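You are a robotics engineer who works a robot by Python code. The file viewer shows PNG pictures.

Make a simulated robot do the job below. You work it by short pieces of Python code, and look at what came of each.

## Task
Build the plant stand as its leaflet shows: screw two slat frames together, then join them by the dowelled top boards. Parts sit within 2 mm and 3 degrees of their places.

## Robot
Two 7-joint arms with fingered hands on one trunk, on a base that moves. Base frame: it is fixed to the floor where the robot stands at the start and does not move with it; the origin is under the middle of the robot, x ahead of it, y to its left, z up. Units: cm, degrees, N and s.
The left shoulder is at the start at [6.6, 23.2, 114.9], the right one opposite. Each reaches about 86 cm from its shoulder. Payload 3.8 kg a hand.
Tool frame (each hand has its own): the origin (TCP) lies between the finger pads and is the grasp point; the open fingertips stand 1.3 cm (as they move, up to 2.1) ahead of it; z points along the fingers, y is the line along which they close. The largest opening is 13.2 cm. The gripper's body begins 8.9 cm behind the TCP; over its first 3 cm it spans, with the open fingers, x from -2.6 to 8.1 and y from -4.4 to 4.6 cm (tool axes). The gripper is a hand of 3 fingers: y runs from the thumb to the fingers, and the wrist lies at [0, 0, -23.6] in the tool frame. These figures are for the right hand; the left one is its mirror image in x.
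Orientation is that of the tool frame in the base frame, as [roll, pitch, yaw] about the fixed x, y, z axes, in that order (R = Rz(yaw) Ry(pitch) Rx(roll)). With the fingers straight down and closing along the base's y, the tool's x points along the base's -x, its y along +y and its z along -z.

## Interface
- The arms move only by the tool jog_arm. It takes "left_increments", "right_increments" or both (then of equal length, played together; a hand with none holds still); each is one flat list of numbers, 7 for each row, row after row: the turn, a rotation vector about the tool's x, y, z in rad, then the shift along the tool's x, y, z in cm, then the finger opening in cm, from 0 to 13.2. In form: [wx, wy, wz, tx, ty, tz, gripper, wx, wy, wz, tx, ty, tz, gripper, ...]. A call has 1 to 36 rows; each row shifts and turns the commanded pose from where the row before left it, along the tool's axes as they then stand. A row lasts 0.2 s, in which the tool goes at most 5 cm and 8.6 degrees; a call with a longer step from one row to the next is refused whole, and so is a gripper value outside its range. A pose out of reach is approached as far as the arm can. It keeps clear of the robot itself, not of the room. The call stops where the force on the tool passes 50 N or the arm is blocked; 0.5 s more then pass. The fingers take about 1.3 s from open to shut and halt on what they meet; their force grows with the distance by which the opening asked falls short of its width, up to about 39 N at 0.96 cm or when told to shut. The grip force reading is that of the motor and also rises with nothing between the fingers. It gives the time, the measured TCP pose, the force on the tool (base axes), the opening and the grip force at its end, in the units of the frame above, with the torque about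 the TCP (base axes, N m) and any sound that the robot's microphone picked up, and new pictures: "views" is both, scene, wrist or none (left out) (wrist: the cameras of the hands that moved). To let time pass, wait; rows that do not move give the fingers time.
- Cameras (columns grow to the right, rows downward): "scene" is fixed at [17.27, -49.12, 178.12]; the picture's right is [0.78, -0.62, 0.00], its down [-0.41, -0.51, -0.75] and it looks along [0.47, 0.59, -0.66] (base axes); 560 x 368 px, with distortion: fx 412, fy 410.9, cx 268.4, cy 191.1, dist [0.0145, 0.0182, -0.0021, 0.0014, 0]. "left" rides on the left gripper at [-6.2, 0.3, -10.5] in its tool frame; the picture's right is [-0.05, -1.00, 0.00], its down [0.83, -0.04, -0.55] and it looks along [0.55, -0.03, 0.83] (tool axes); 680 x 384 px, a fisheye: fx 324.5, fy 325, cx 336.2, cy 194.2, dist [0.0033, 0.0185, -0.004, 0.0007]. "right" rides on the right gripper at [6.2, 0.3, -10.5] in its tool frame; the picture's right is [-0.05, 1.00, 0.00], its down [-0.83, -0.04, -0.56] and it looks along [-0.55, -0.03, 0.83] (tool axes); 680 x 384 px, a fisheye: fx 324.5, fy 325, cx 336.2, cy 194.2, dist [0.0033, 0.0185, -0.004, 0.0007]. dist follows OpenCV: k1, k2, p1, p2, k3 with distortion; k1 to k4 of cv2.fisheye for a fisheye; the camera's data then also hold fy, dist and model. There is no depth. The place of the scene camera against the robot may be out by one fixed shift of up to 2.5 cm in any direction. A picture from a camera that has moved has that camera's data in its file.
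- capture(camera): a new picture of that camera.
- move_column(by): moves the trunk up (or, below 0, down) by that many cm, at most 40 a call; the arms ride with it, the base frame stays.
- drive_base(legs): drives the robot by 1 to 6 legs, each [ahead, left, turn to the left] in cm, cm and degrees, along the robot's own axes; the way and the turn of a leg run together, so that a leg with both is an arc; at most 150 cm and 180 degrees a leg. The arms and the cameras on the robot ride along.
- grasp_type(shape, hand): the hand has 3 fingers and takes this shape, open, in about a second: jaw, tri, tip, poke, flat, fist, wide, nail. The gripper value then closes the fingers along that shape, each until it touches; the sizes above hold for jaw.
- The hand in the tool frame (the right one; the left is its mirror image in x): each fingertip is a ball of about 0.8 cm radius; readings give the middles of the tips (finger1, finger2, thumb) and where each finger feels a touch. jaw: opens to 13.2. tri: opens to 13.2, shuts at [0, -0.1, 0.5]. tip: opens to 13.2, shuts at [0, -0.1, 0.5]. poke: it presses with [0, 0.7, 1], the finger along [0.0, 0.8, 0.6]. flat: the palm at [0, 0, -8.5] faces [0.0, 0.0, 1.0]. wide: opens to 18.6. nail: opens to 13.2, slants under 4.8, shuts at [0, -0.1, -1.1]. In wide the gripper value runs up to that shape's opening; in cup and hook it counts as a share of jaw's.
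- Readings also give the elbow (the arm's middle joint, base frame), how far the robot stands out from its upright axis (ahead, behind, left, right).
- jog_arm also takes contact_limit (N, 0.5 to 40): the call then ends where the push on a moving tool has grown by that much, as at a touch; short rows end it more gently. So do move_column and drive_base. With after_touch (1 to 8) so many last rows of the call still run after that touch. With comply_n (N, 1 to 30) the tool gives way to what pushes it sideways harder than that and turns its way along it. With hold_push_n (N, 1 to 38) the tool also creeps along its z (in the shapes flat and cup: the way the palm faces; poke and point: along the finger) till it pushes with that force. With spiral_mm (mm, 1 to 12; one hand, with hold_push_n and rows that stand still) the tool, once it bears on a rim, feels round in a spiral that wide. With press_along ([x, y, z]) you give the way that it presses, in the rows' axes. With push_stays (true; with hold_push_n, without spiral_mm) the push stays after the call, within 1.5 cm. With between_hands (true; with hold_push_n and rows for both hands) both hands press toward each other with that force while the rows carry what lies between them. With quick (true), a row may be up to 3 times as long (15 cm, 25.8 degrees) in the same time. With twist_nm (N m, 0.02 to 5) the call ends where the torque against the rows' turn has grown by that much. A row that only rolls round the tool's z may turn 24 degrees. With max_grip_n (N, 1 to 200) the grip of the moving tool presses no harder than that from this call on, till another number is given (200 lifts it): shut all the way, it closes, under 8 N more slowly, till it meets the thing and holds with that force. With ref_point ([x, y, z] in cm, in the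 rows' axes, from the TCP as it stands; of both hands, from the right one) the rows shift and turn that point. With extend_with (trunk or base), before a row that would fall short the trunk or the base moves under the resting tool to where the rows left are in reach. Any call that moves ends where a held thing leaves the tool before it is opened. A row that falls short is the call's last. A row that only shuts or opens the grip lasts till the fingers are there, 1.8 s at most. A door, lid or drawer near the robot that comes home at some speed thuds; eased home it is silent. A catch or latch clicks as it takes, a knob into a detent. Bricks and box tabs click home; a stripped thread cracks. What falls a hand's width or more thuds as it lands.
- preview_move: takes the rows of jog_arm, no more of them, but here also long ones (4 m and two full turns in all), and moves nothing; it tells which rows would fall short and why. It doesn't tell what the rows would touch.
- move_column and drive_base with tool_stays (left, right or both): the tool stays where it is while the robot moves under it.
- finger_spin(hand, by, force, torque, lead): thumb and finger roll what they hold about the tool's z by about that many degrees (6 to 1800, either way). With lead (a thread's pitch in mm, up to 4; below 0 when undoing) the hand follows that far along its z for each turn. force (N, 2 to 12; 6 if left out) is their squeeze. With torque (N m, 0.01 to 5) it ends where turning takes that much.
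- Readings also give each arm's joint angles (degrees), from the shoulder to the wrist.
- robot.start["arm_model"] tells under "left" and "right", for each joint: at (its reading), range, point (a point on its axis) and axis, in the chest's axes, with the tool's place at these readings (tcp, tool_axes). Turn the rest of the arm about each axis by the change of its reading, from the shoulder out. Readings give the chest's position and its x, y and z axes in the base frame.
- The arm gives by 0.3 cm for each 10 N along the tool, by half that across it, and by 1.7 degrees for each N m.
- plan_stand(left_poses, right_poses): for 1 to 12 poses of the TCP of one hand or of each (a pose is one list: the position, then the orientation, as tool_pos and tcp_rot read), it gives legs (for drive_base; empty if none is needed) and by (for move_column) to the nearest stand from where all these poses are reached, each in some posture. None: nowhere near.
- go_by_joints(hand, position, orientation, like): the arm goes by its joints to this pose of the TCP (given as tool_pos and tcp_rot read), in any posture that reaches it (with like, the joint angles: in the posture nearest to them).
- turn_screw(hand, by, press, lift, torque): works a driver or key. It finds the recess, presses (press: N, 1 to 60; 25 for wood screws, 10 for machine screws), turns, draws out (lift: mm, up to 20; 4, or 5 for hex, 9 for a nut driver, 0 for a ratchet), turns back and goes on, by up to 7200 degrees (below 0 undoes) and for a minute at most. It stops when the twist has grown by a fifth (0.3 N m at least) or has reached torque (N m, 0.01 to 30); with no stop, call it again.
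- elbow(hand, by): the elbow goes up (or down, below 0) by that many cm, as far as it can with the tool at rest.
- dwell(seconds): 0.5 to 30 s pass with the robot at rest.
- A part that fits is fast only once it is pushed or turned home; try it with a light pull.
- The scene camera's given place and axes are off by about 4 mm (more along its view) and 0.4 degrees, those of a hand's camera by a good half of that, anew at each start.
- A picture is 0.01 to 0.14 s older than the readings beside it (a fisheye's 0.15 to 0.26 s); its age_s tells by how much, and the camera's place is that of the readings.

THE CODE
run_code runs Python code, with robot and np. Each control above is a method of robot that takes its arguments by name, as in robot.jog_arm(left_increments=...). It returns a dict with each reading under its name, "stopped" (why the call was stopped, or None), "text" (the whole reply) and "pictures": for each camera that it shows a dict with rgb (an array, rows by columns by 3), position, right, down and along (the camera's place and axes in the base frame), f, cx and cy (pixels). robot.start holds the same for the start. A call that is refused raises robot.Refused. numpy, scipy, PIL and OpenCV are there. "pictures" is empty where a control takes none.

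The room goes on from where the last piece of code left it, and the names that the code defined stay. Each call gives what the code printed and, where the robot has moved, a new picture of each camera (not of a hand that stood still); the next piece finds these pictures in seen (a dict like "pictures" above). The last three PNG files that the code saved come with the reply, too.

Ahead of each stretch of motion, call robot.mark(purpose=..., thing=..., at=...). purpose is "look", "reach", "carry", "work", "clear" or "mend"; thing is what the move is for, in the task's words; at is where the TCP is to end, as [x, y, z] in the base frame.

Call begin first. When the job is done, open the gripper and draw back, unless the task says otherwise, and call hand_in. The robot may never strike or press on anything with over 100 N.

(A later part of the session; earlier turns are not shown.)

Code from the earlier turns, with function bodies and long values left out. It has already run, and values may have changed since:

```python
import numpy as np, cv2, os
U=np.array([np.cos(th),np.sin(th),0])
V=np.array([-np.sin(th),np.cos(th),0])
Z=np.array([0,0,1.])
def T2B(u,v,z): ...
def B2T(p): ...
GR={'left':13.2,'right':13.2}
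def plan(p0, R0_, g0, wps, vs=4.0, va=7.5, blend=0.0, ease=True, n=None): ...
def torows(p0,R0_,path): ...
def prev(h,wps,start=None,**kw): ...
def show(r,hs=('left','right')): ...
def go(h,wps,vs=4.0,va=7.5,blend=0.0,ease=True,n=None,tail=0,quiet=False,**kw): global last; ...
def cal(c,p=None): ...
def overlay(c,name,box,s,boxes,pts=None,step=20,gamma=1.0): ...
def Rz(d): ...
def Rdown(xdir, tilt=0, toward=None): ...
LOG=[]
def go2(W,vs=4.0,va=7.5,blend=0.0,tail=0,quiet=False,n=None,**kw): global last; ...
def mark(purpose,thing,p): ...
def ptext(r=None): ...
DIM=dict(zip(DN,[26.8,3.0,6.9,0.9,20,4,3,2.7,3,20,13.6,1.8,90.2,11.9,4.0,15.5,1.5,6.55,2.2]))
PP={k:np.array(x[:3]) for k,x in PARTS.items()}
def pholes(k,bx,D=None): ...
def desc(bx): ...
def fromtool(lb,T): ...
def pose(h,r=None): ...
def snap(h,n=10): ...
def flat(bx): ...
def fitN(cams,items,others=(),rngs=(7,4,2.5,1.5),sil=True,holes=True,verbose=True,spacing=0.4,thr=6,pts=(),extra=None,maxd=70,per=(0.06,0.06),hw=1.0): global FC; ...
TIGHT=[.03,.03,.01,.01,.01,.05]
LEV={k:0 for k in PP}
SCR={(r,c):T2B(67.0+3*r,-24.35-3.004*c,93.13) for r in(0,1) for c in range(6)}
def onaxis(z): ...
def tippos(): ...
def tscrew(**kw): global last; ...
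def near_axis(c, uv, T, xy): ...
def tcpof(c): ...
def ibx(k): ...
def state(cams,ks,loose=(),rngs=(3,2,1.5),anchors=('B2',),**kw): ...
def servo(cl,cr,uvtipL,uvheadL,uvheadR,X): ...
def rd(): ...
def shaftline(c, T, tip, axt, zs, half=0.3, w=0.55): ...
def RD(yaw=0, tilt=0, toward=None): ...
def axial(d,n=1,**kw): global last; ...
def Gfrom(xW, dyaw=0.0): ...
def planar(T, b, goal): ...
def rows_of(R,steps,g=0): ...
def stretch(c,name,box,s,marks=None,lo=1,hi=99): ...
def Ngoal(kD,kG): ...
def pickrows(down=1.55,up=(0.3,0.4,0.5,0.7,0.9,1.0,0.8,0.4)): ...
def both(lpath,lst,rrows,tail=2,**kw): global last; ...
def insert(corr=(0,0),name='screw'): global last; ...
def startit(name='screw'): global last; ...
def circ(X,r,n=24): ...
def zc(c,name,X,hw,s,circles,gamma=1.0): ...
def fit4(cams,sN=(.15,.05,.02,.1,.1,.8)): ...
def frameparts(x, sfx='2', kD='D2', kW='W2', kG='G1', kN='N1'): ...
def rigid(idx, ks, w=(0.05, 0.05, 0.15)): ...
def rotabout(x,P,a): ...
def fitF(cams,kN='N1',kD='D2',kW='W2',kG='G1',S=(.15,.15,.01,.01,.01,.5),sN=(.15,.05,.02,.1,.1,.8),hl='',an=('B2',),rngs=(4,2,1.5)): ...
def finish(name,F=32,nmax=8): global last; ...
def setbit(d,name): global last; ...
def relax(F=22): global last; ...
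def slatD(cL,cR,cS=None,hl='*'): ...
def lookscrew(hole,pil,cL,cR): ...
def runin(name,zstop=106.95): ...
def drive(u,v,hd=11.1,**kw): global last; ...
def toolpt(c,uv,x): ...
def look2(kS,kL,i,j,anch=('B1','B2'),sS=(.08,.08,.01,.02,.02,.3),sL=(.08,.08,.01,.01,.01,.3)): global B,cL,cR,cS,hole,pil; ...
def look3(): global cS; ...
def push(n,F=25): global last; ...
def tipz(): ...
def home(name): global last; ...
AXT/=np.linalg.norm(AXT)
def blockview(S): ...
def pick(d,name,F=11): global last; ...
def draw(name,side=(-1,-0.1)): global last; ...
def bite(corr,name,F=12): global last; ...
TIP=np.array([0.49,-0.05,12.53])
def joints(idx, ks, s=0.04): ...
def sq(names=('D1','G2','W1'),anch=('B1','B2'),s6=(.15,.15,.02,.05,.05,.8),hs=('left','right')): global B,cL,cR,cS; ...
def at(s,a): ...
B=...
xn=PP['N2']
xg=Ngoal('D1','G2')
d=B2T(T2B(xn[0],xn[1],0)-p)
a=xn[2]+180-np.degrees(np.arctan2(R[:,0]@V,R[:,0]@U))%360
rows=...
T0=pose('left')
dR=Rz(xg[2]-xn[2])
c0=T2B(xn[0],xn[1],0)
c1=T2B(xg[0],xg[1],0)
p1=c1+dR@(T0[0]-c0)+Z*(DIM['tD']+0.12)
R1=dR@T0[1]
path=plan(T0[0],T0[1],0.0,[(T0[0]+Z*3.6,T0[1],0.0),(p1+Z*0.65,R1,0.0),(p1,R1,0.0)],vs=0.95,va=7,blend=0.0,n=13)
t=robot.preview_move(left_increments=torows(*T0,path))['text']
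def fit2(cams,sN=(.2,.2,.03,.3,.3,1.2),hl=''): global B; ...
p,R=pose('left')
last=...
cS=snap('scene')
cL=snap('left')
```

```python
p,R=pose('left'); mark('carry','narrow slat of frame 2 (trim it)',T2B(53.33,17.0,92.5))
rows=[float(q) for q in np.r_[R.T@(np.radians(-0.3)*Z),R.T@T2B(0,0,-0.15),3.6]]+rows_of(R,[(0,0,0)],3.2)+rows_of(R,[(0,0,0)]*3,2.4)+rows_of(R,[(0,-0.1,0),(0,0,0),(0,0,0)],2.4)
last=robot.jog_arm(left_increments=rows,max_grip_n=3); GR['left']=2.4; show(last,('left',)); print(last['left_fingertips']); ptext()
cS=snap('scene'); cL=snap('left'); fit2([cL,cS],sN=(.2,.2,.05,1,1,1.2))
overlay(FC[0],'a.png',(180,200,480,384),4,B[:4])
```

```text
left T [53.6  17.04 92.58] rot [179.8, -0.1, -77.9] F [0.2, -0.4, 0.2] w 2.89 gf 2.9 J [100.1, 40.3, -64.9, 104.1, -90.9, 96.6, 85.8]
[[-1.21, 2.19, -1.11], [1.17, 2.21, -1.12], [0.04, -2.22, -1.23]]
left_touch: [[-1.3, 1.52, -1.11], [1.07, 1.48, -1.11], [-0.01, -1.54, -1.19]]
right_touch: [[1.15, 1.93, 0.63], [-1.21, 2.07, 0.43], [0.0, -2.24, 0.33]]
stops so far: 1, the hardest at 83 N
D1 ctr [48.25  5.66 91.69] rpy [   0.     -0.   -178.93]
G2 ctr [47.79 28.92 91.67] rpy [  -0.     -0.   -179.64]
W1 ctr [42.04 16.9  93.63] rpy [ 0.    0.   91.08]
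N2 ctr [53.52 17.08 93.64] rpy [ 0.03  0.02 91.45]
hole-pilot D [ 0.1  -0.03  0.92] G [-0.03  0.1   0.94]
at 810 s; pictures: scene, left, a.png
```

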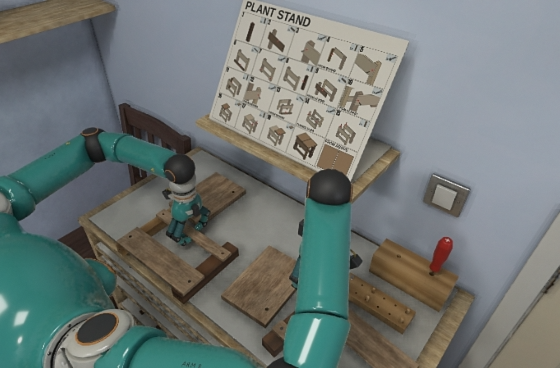

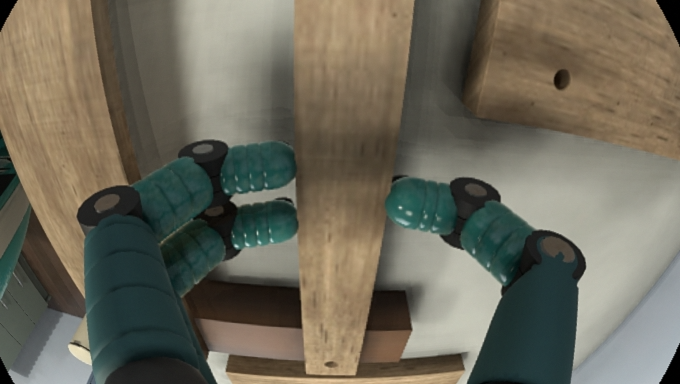

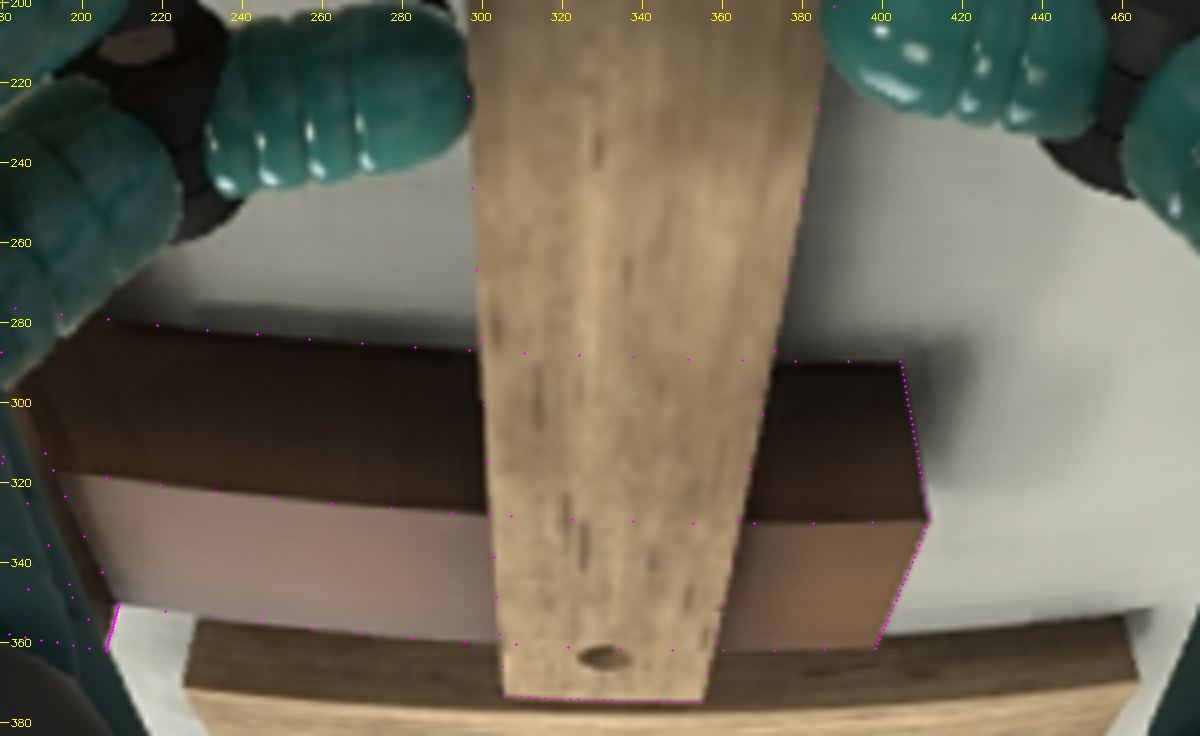

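```python
p,R=pose('left')
rows=[float(q) for q in np.r_[R.T@(np.radians(-0.4)*Z),R.T@T2B(-0.04,0,0),2.4]]+rows_of(R,[(0,0,0)]*2,2.4)+rows_of(R,[(0,0,0)],3.1)+rows_of(R,[(0,0,0)],3.6)+rows_of(R,[(0,0,0)]*3,4.4)
last=robot.jog_arm(left_increments=rows); GR['left']=4.4; show(last,('left',))
PP['D1'][2]=180.8; PP['G2'][2]=180.45
cS=snap('scene'); cL=snap('left'); fit2([cL,cS],sN=(.2,.2,.02,.05,.05,1.2))
overlay(FC[0],'a.png',(180,200,480,384),4,B[:4])
```

```text
left T [53.35 17.05 92.56] rot [179.8, -0.2, -78.5] F [0.1, -0.3, -1.0] w 4.18 gf 0.1 J [100.1, 40.3, -64.9, 104.4, -90.8, 96.6, 85.6]
D1 ctr [48.3   5.66 91.69] rpy [   0.      0.   -179.07]
G2 ctr [47.78 28.92 91.67] rpy [   0.     -0.   -179.67]
W1 ctr [42.06 16.91 93.62] rpy [ 0.   -0.   91.22]
N2 ctr [53.49 17.01 93.64] rpy [ 0.    0.01 91.22]
hole-pilot D [-0.02 -0.08  0.91] G [-0.    0.05  0.94]
at 812 s; pictures: scene, left, a.png
```

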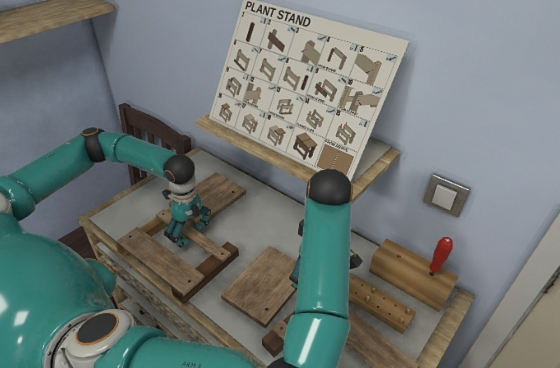

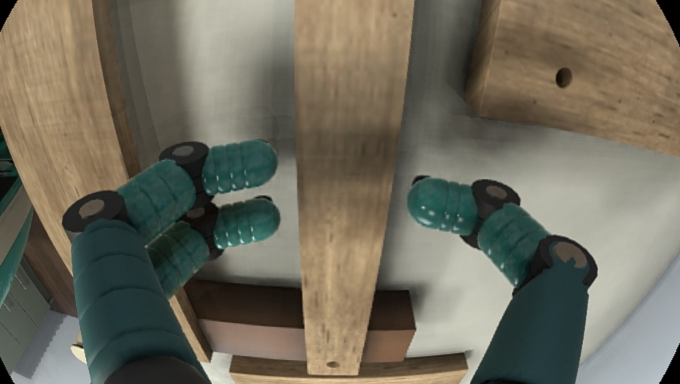

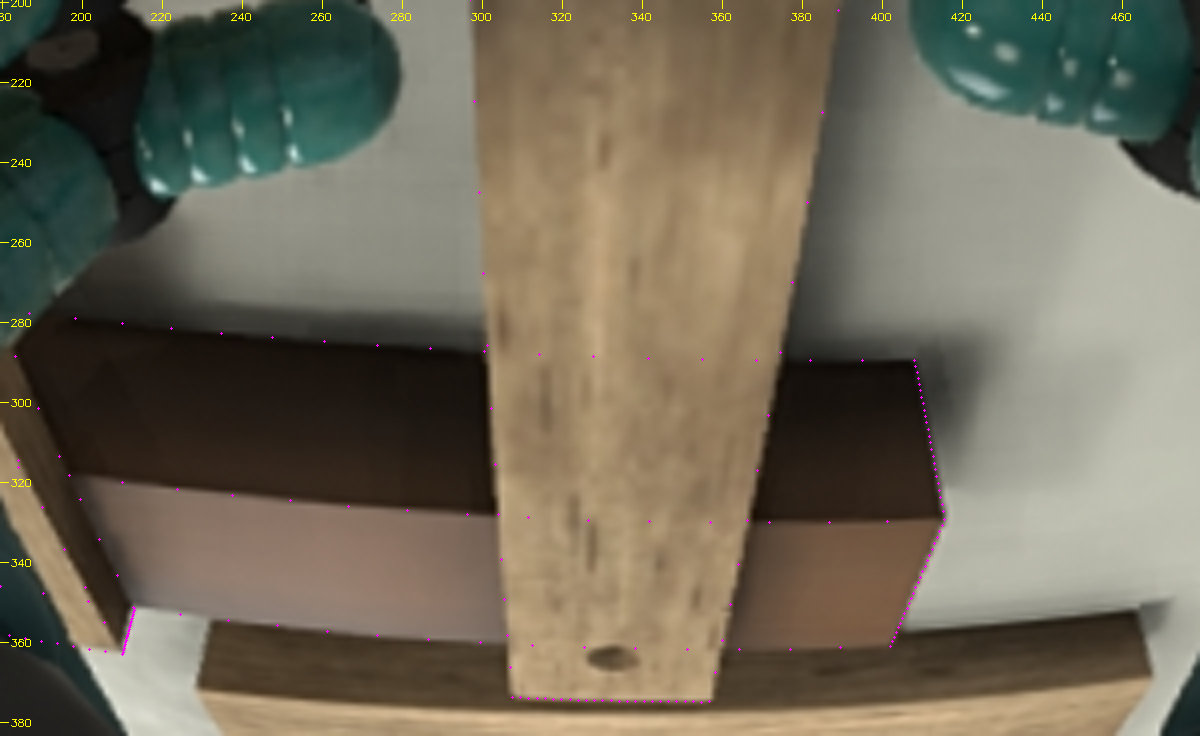

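```python
def handpts(T,sgn=1,box=(3.1,4.8,1.3,-14,-10.3),rr=3.7):
    t=np.linspace(0,2*np.pi,40,endpoint=False)
    rings=np.vstack([np.c_[r*np.cos(t),r*np.sin(t),np.full(40,z)] for z,r in ((-14.2,rr),(-16,rr),(-18,rr))])
    x0,x1,y,z0,z1=box; bx=(np.array([sgn*(x0+x1)/2,0,(z0+z1)/2]),np.eye(3),np.array([x1-x0,2*y,z1-z0]))
    return T[0]+rings@T[1].T,fromtool(bx,T)
idx=[i for i,c in enumerate(LOG) if c['kind']=='right' and abs(B2T(c['tool'][0])[1]-28.2)<0.3 and abs(B2T(c['tool'][0])[2]-107.85)<0.2]; i=idx[-1]
cr=cal(LOG[i]); cl=[c for c in LOG[i:i+2] if c['kind']=='left'][0]; TL=tcpof(cal(cl))
rg,bx=handpts(TL); overlay(cr,'a.png',(0,60,200,290),5,[bx],pts=rg)
TL=pose('left'); rg,bx=handpts(TL); overlay(cS,'b.png',(150,150,220,240),12,[bx],pts=rg,step=10)
```

```text
at 812 s; pictures: a.png, b.png
```

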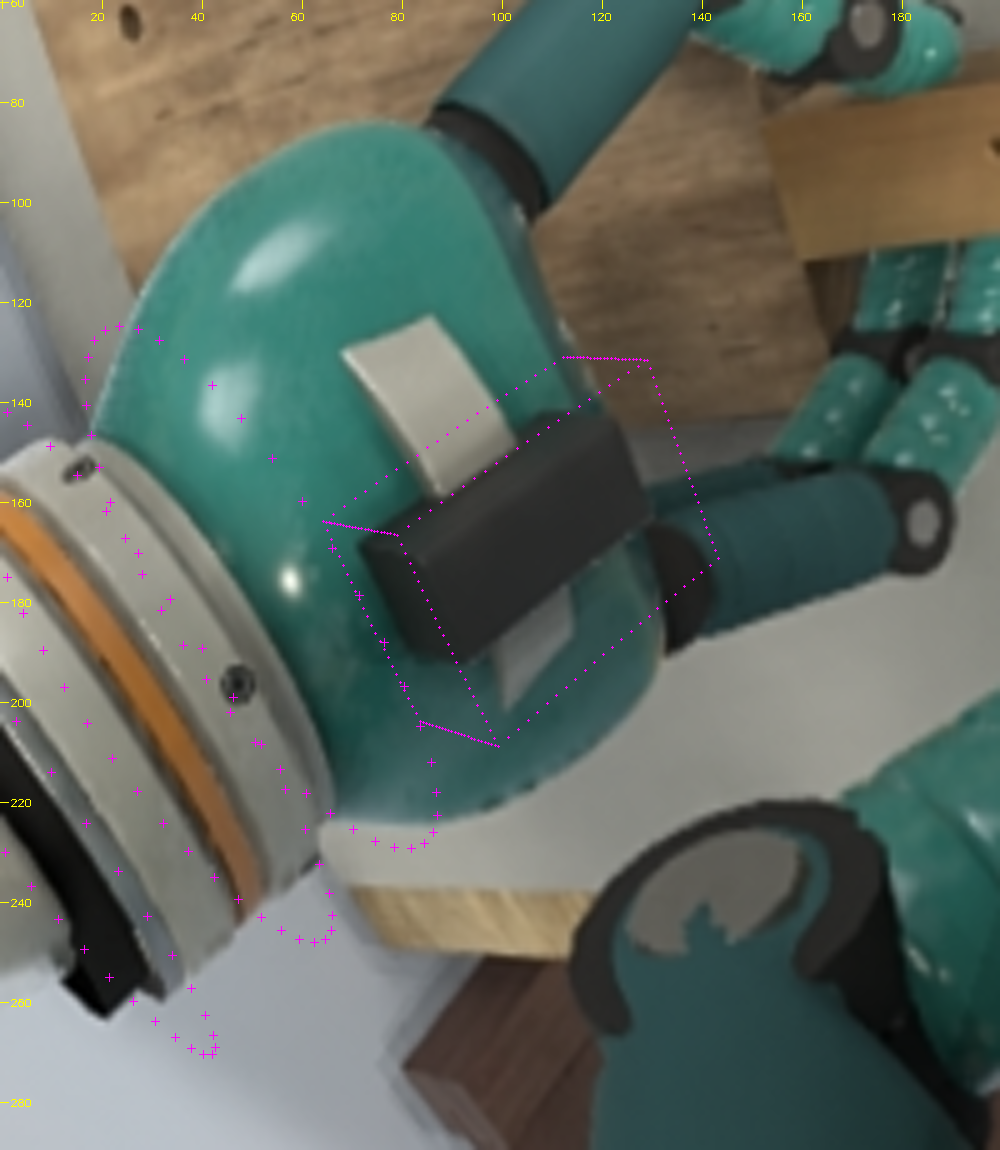

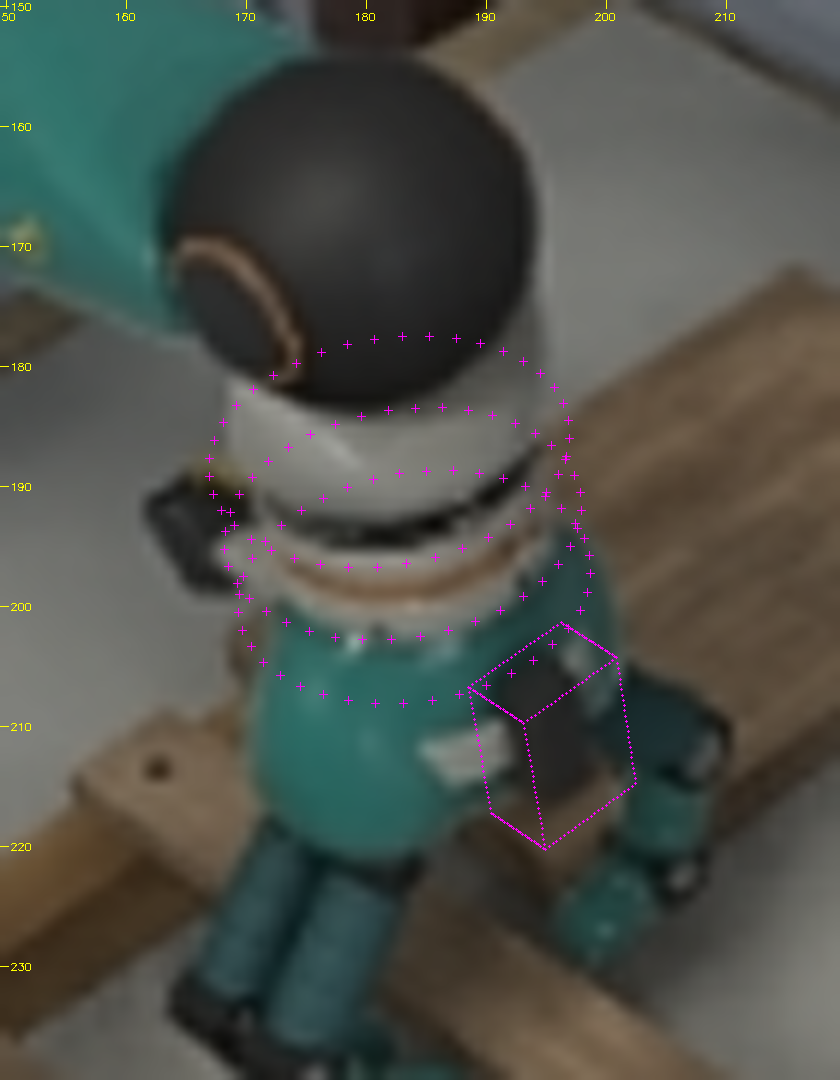

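```python
def handcloud(h):
    t=np.linspace(0,2*np.pi,48,endpoint=False); P=[]
    for z,a,b in ((-9,2.7,4.5),(-10,2.7,4.6),(-11,2.7,4.6),(-12,2.7,4.5),(-13,2.7,4.2),(-14,2.7,3.75),(-15,2.75,3.1),(-15.3,3.15,3.15),(-16,3.15,3.15),(-17,3.15,3.15),(-18,3.3,3.3),(-19,3.55,3.55),(-21,3.6,3.6)):
        c,s=np.cos(t),np.sin(t); e=2/2.5 if z>-15 else 1
        P.append(np.c_[a*np.sign(c)*abs(c)**e,b*np.sign(s)*abs(s)**e,np.full(48,z)])
    for ph in np.linspace(-1.2,1.5,8): P.append(np.c_[3.75*np.cos(ph)*np.cos(t),3.75*np.cos(ph)*np.sin(t),np.full(48,-23.6-3.75*np.sin(ph))])
    P.append(np.array([[x,y,z] for x in (-3.2,-3.8,-4.45) for y in (-.78,0,.78) for z in np.linspace(-13.8,-10.6,7)]))
    P.append(np.array([[x,y,z] for x in (5.0,8.1) for y in (-1.6,0,1.6) for z in (-9,-11,-13)]))
    P=np.vstack(P); return P*[1 if h=='right' else -1,1,1]
HC={h:handcloud(h) for h in ('left','right')}
def shelfd(h,p,R):
    Q=B2T(p+HC[h]@R.T); lo=np.array([66.2,-22.3,119.5]); hi=np.array([88,22.3,121.2]); d=np.maximum(lo-Q,Q-hi)
    return float(np.min(np.where((d<0).all(1),d.max(1),np.linalg.norm(np.maximum(d,0),axis=1))))
for key in ((0,0),(1,0)):
    S=SCR[key]
    for yaw in (0,25,35,45,55):
        out=[]
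        for lean in (2,3,4,5):
            R=RD(yaw,lean,Rz(-15 if key[0]==0 else 0)@(-V))
            out.append(round(min(shelfd('right',S+Z*dz-R@TIP,R) for dz in (-0.3,0.3,0.9,1.5,2.0)),2))
        print(key,yaw,out)
```

```text
(0, 0) 0 [-0.69, -0.63, -0.23, 0.15]
(0, 0) 25 [0.04, 0.27, 0.54, 0.8]
(0, 0) 35 [-0.32, 0.1, 0.52, 0.93]
(0, 0) 45 [-0.42, -0.25, 0.17, 0.59]
(0, 0) 55 [-0.69, -0.4, -0.14, 0.28]
(1, 0) 0 [-0.69, -0.59, -0.21, 0.22]
(1, 0) 25 [-0.69, -0.53, -0.15, 0.28]
(1, 0) 35 [-0.68, -0.29, 0.09, 0.52]
(1, 0) 45 [-0.39, -0.21, 0.22, 0.66]
(1, 0) 55 [-0.66, -0.4, -0.08, 0.35]
at 812 s; pictures: none, as the robot has not moved
```

```python
p,R=pose('left'); S=SCR[(0,0)]; R0=RD(28,3.6,Rz(-15)@(-V))
xd=Rz(318)@U; RP=Rdown(xd,12,-xd); pP=T2B(42.3,10.0,95.6)
wl=[(p+Z*3.0,R,4.4),(pP+Z*1.8+U*3+V*2,Rdown(Rz(305)@U,8,-xd),7.0),(pP+Z*1.6,RP,8.0)]
wr=[(T2B(60.5,-26.3,96.0)-R0@TIP,R0,None),(S+Z*1.3-U*2.0-V*0.8-R0@TIP,R0,None)]
print(prev('left',wl,vs=3)); print(prev('right',wr+[(S+Z*0.6-R0@TIP,R0,None)],vs=3))
print([round(shelfd('right',a,b),2) for a,b,g in plan(*pose('right'),0,wr+[(S+Z*0.6-R0@TIP,R0,None)],vs=1.5)])
```

```text
every row is in reach
left fingertips at the last pose, as now bent (base frame): [[36.9, 16.1, 97.9], [38.9, 14.9, 98.5], [41.0, 20.8, 98.3]]
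every row is in reach
right fingertips at the last pose, as now bent (base frame): [[69.2, -14.3, 105.5], [67.6, -12.6, 105.8], [72.4, -10.2, 106.1]]
[9.23, 8.32, 7.22, 6.19, 5.25, 4.48, 3.88, 2.94, 2.14, 1.63, 1.3, 1.02, 0.65]
at 812 s; pictures: scene
```

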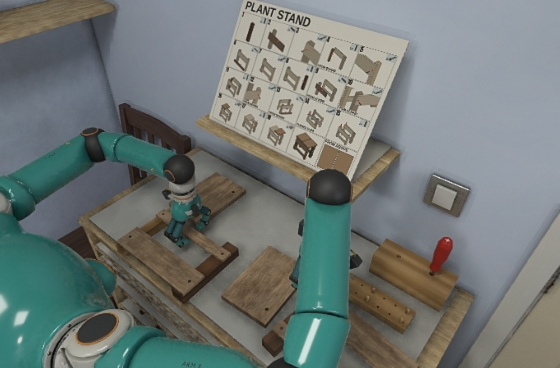

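```python
mark('reach','next screw in the block; frame 2 to steady',S+Z*0.6-R0@TIP)
go2({'left':wl,'right':wr},vs=2.2,va=7,blend=0.4,tail=0)
last=robot.grasp_type(shape='jaw',hand='left'); GR['left']=last['left_grip_width']
go('right',[(S+Z*0.8-U*0.3-V*0.1-R0@TIP,R0,None),(S+Z*0.6-R0@TIP,R0,None)],vs=0.45,blend=0.3,tail=2,contact_limit=3)
cR=snap('right'); cS=snap('scene'); cL=snap('left')
print('tip-screw',B2T(tippos()-S),'shelf',shelfd('right',*pose('right')))
def blockview(S,hw=62,s=8):
    p,R=pose('right')
    cs=[(circ(SCR[(r,0)],0.39),(0,255,0)) for r in (0,1)]+[(circ(SCR[(r,c)]-Z*0.93,0.22),(0,255,255)) for r in (0,1) for c in (0,1,3,4)]+[(circ(SCR[(r,2)]+Z*0.44,0.35),(255,255,0)) for r in (0,1)]+[(np.array([p+R@(TIP-AXT*a) for a in (0,1,2,3,4)]),(255,0,255))]
    zc(cR,'a.png',S+Z*0.3,hw,s,cs); zc(cR,'b.png',S+Z*0.3,20,20,cs)
blockview(S)
```

```text
left T [42.28  9.94 97.15] rot [179.9, -11.8, -30.6] F [-0.1, -0.1, 0.4] w 7.91 gf 0.0 J [106.9, 32.3, -62.1, 124.6, -94.1, 95.3, 162.6]
  err [ 0.06 -0.07 -0.04] 0.35 t 815.3
right T [ 64.62 -25.97 106.93] rot [-177.4, 5.0, -50.5] F [-0.3, 0.5, -3.7] w 3.47 gf 39.0 J [103.3, 78.7, -60.7, 68.2, -79.5, 106.7, -11.3]
  err [-0.1  -0.04  0.05] 0.18 t 815.3
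right T [ 66.8  -25.3  106.21] rot [-177.4, 5.0, -50.5] F [0.2, -0.1, -1.9] w 3.47 gf 38.5 J [104.3, 74.4, -61.5, 62.7, -81.5, 106.3, -13.0]
  err [ 0.03 -0.1   0.01] 0.24 t 818.2
tip-screw [ 0.05 -0.06  0.61] shelf 0.735062838316189
at 818 s; pictures: scene, right, left, a.png, b.png
```

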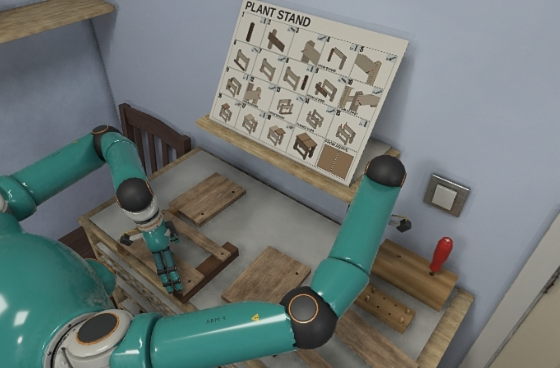

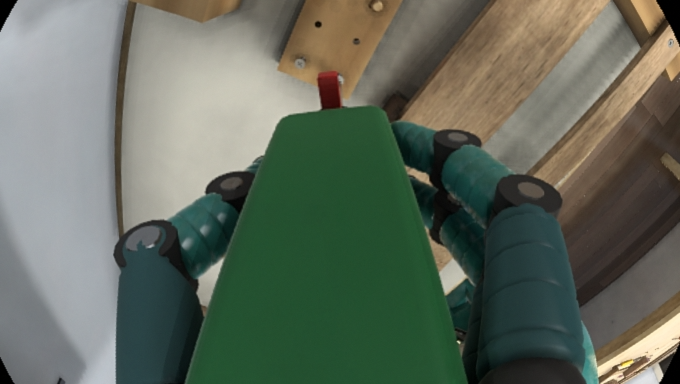

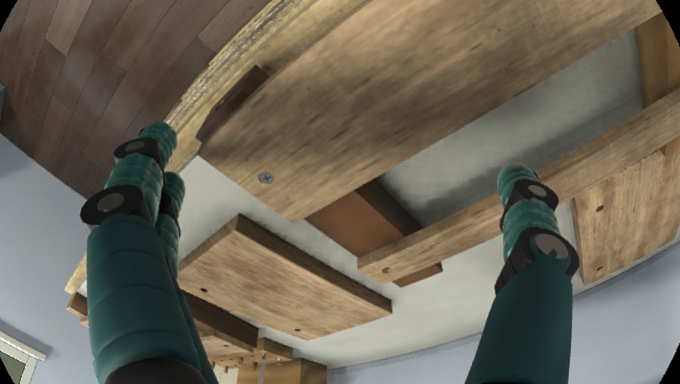

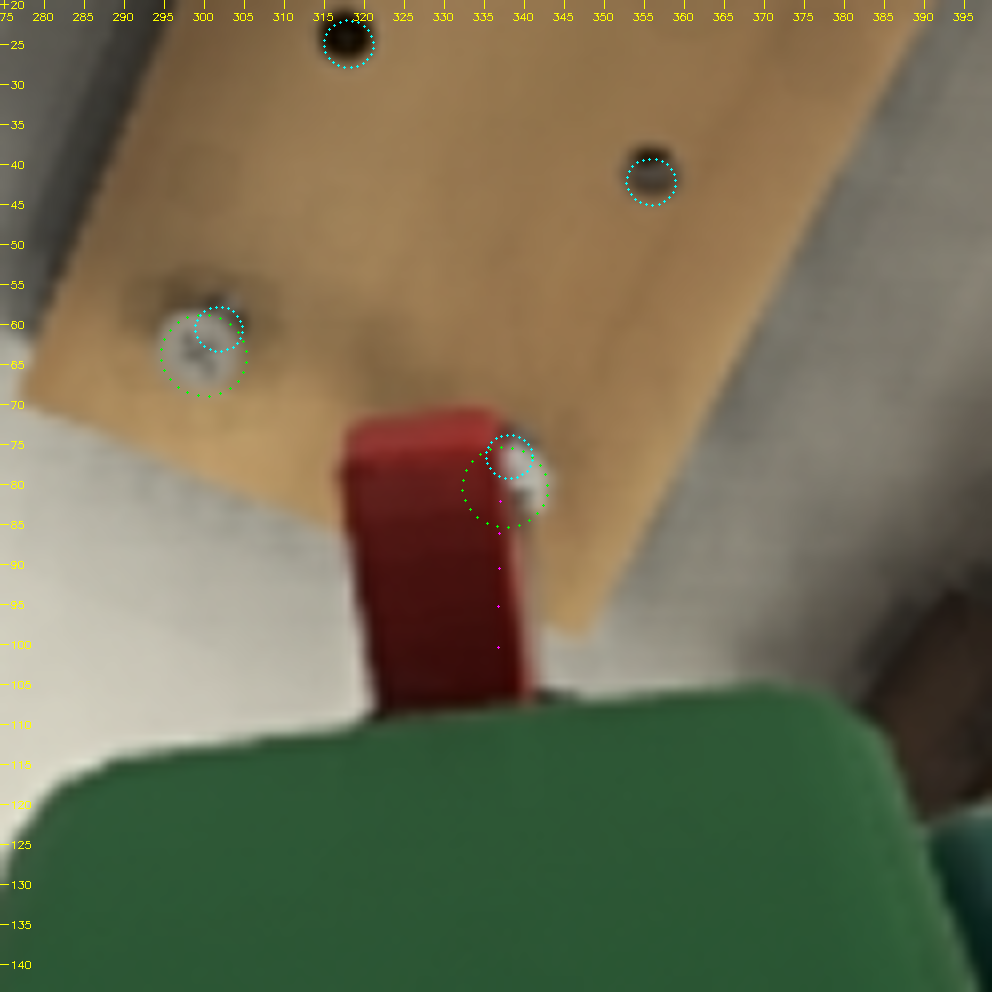

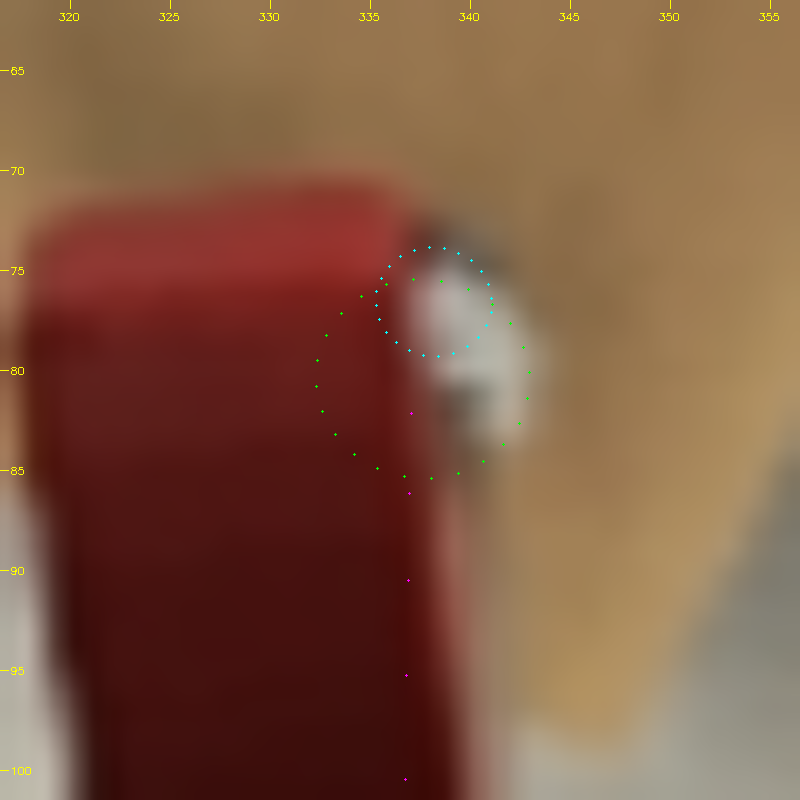

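```python
TIP=np.array([0.57,0.02,12.53]); STIP=TIP+2.35*AXT
def draw(name,side=(-1,-0.1),lean=(0,0)):
    global last
    p,R=pose('right'); mark('carry',name,p+Z*4)
    rows=rows_of(R,[(lean[0]*d,lean[1]*d,d) for d in (0.25,0.4,0.6,0.7,0.5)]+[(side[0]*a,side[1]*a,b) for a,b in ((.3,.5),(.7,.5),(.9,.4),(.5,.2),(0,0),(0,0))])
    last=robot.jog_arm(right_increments=rows); rd()
ok=pick((-0.03,0.09),'screw 7'); print(ok,'shelf',shelfd('right',*pose('right')))
if ok:
    draw('screw 7',side=(-0.9,-0.5),lean=(-0.01,-0.04))
cR=snap('right'); blockview(S); show(last,('right',))
```

```text
t 820.1 z 105.73 F [-0.5, -1.1, 10.5] M [-0.04, -0.1, -0.01] None None []
tip z 93.21
t 820.7 z 105.73 F [0.9, -0.5, 8.0] M [-0.05, -0.16, -0.01] None None []
tip z 93.21
t 821.4 z 105.73 F [0.6, -0.4, 8.6] M [0.02, -0.15, -0.01] None None []
tip z 93.21
t 822.0 z 105.73 F [1.1, -1.2, 7.8] M [0.02, -0.14, 0.01] None None []
False shelf 0.7429084263550996
right T [ 66.86 -24.91 105.73] rot [-176.9, 4.8, -50.6] F [1.1, -1.2, 7.8] w 3.46 gf 39.6 J [103.2, 74.9, -61.2, 64.3, -81.4, 105.1, -12.2]
at 825 s; pictures: scene, right, a.png, b.png
```

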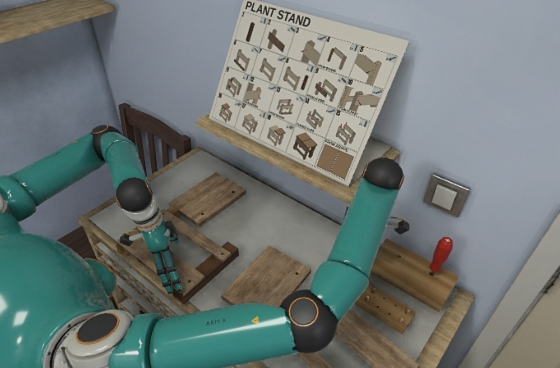

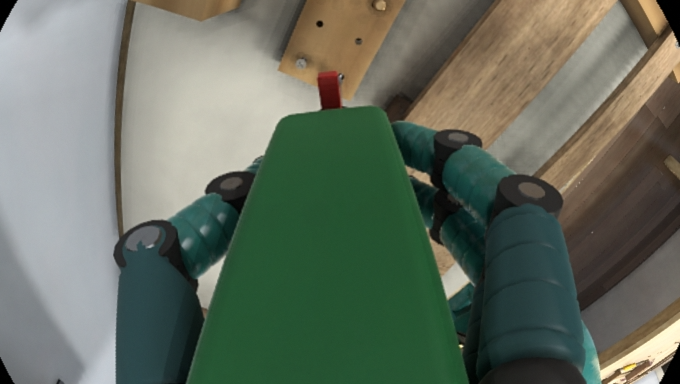

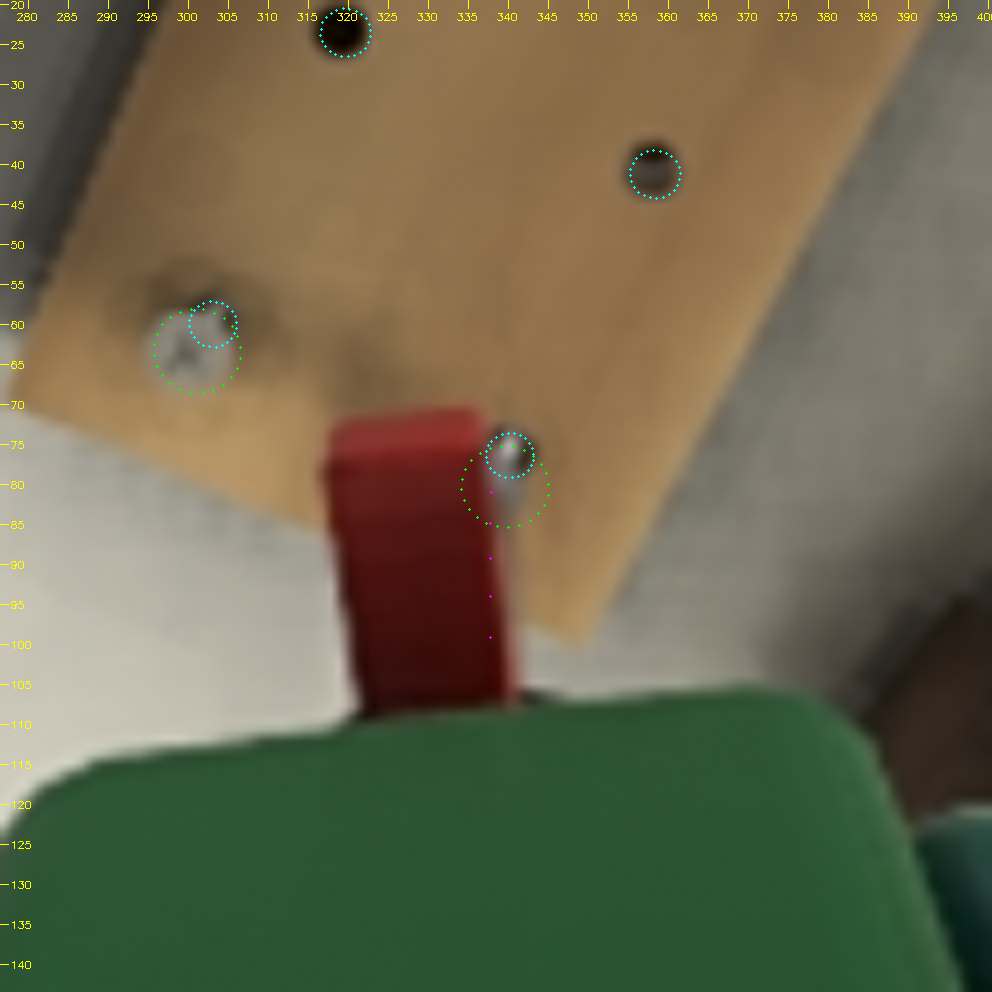

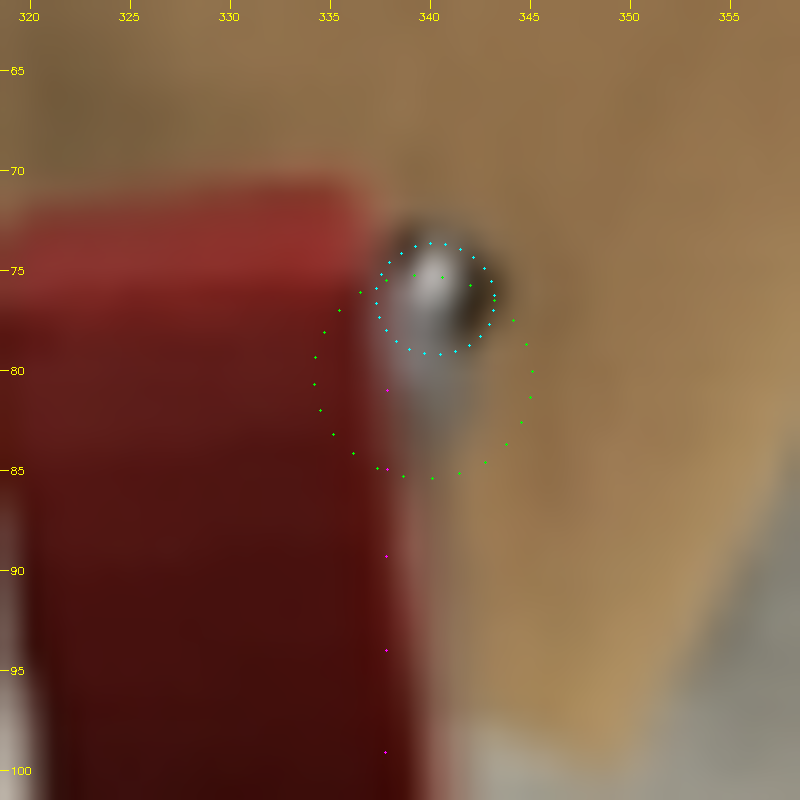

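```python
TIP=np.array([0.57,0.02,12.6]); STIP=TIP+2.35*AXT
p,R=pose('right'); print(B2T(tippos()-S)); mark('mend','screw 7 (set the bit again)',p)
last=robot.jog_arm(right_increments=rows_of(R,[(0,0,0.3),(-0.03,-0.05,0.25),(0,0,0),(0,0,0)])); rd()
cR=snap('right'); blockview(S); print(B2T(tippos()-S))
```

```text
[ 0.1   0.09 -0.  ]
t 827.8 z 105.57 F [0.6, 0.7, 1.8] M [0.07, -0.03, 0.02] None None []
[-0.04  0.04 -0.07]
at 828 s; pictures: scene, a.png, b.png
```

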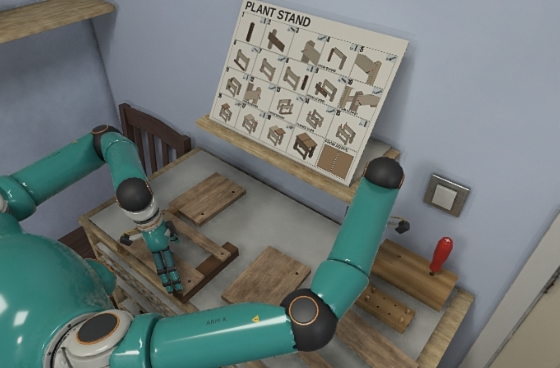

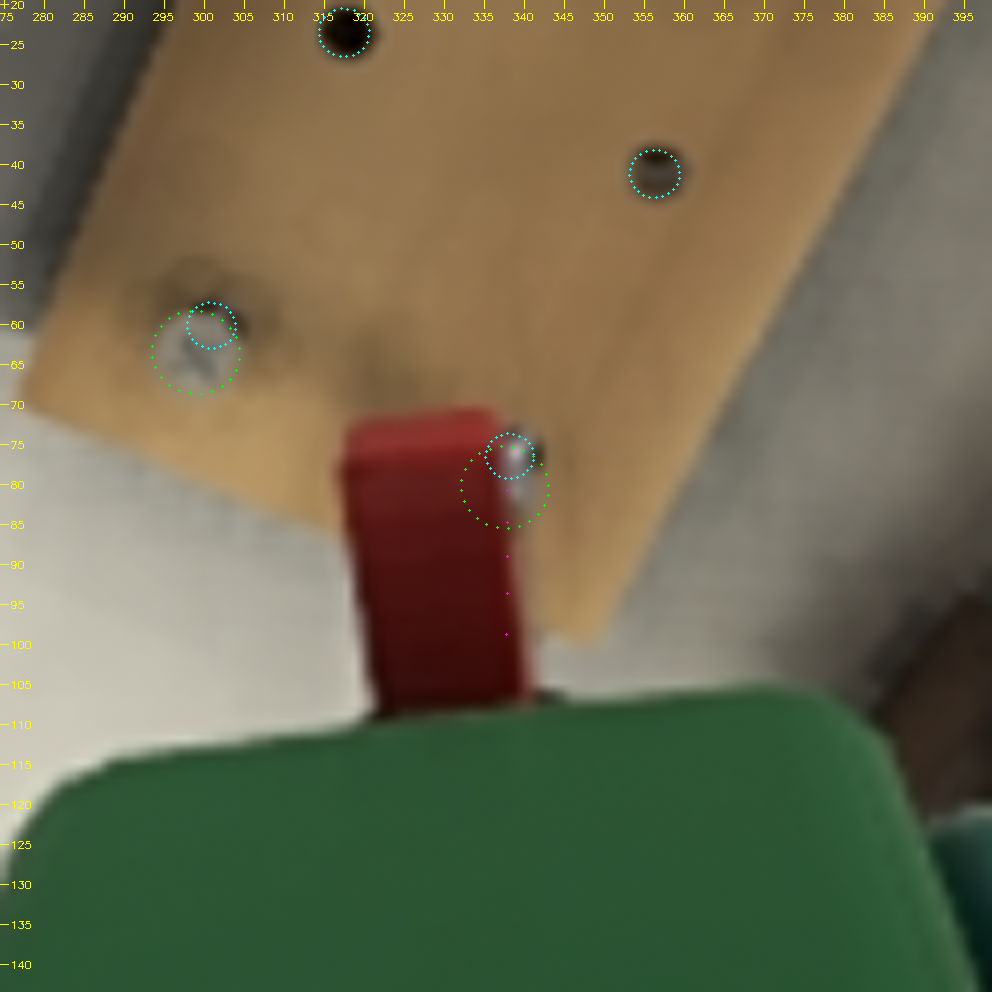

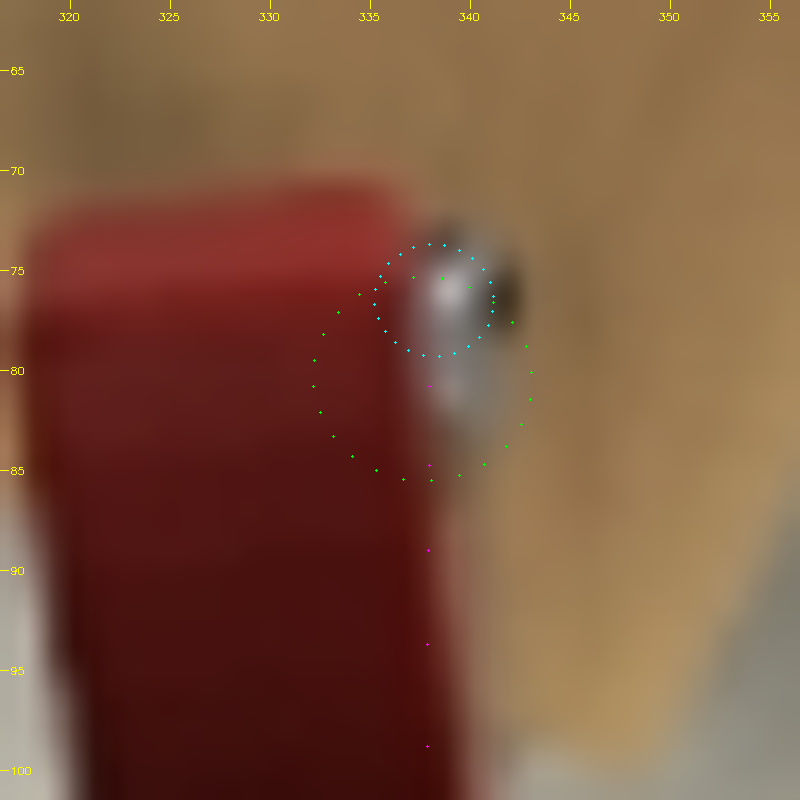

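```python
p,R=pose('right')
last=robot.jog_arm(right_increments=rows_of(R,[(-0.02,-0.08,0)]+[(0,0,0)]*4),hold_push_n=11,press_along=[float(a) for a in AXT]); rd(); print(tipz(),B2T(tippos()-S))
```

```text
t 829.2 z 105.71 F [0.4, 0.0, 9.5] M [0.0, -0.12, 0.03] None None []
93.12073735988027 [ 0.    0.13 -0.04]
at 829 s; pictures: scene
```

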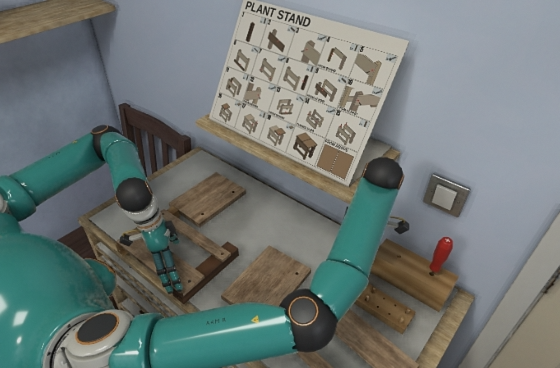

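```python
p,R=pose('right'); mark('carry','screw 7',p+Z*4)
last=robot.jog_arm(right_increments=rows_of(R,[(0,0,0.4),(0,0,0.5),(0,-0.02,0.5),(0,-0.02,0.5),(0,0,0),(0,0,0)])); rd()
cR=snap('right'); cS=snap('scene'); blockview(S); print(B2T(tippos()-S),shelfd('right',*pose('right')))
```

```text
t 833.6 z 107.02 F [0.8, -0.1, -3.5] M [0.03, -0.01, 0.02] None None []
[-0.04 -0.02  1.29] 0.5469356351602199
at 834 s; pictures: scene, right, a.png, b.png
```

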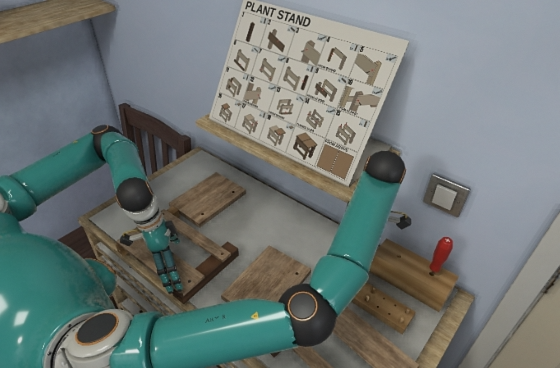

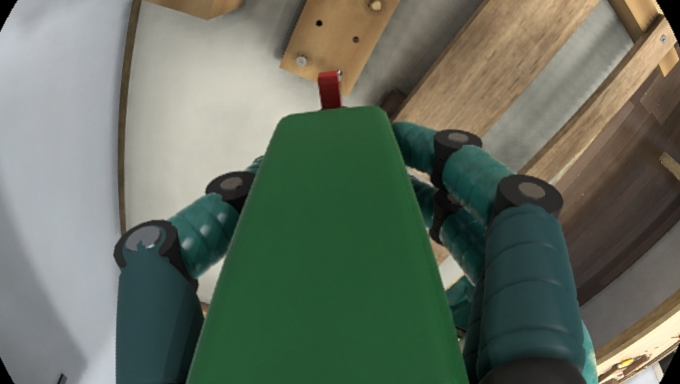

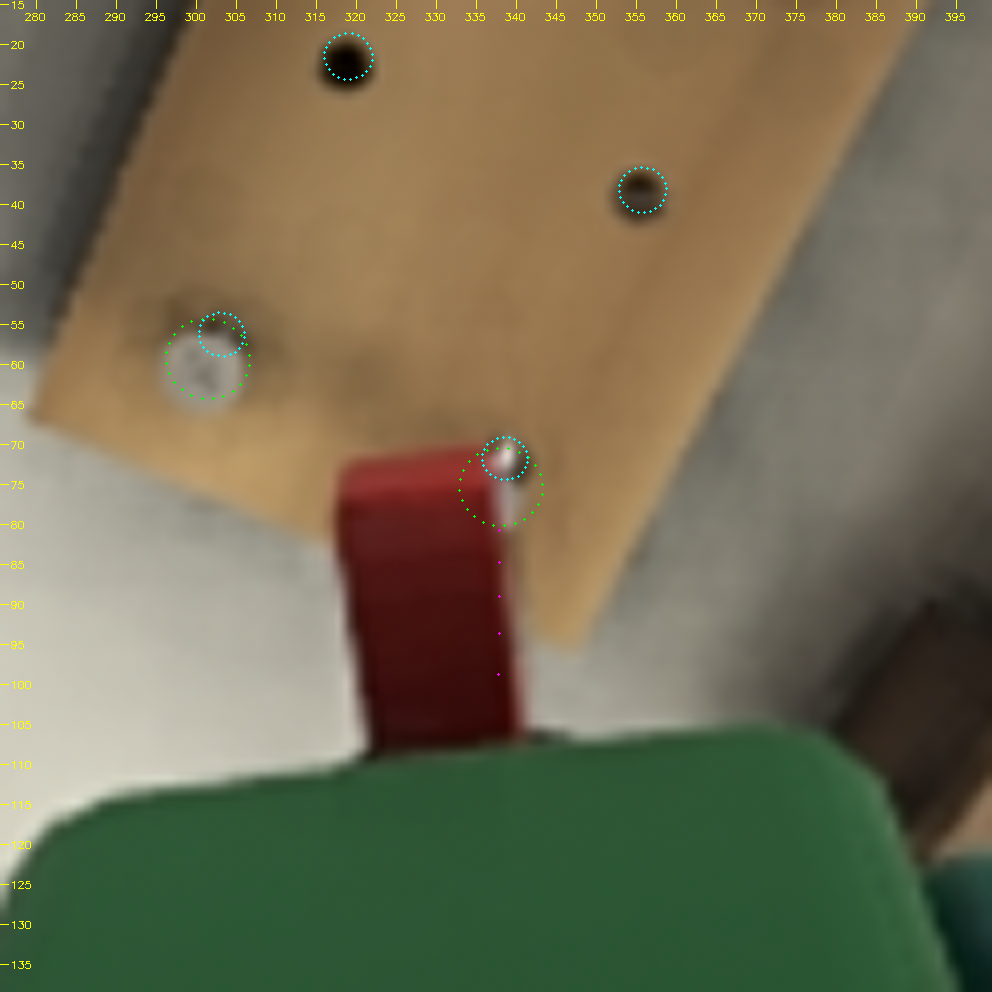

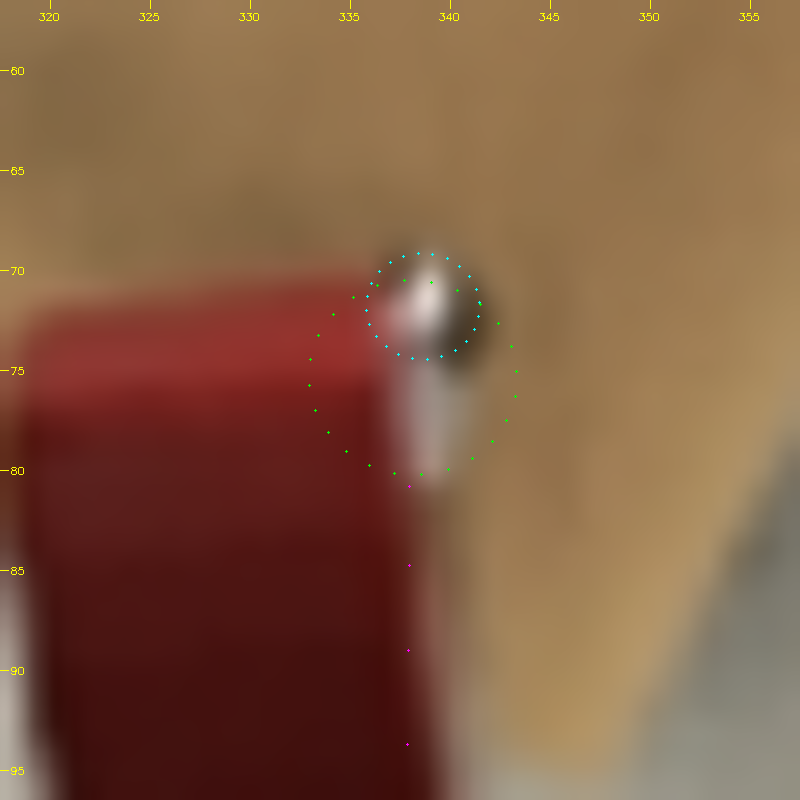

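```python
p,R=pose('right'); RS=RD(0)
last=robot.jog_arm(right_increments=rows_of(R,[(0,-0.02,0.4),(-0.05,-0.08,0.5),(-0.4,-0.3,0.6),(-0.8,-0.4,0.6),(-0.9,-0.3,0.4),(-0.5,-0.1,0.2),(0,0,0),(0,0,0)])); rd()
cR=snap('right'); blockview(S)
hole=pholes('N2',ibx('N2'))[1]; X=hole+Z*0.75
wr=[(T2B(58,-22,96.3)-RS@STIP,RD(10),None),(T2B(54,-3,96.2)-RS@STIP,RS,None),(X+Z*0.6-RS@STIP,RS,None),(X-RS@STIP,RS,None)]
print(prev('right',wr,vs=3)); print([round(shelfd('right',a,b),2) for a,b,g in plan(*pose('right'),0,wr,vs=3)])
```

```text
t 835.3 z 109.62 F [-0.9, -0.6, -3.5] M [0.05, 0.02, 0.02] None None []
every row is in reach
right fingertips at the last pose, as now bent (base frame): [[49.8, 14.0, 109.2], [49.2, 16.3, 109.4], [54.5, 16.1, 109.5]]
[1.02, 1.07, 2.68, 3.88, 4.48, 5.08, 5.68, 6.29, 6.88, 7.48, 7.66, 7.75, 7.82, 7.84]
at 835 s; pictures: scene, right, a.png, b.png
```

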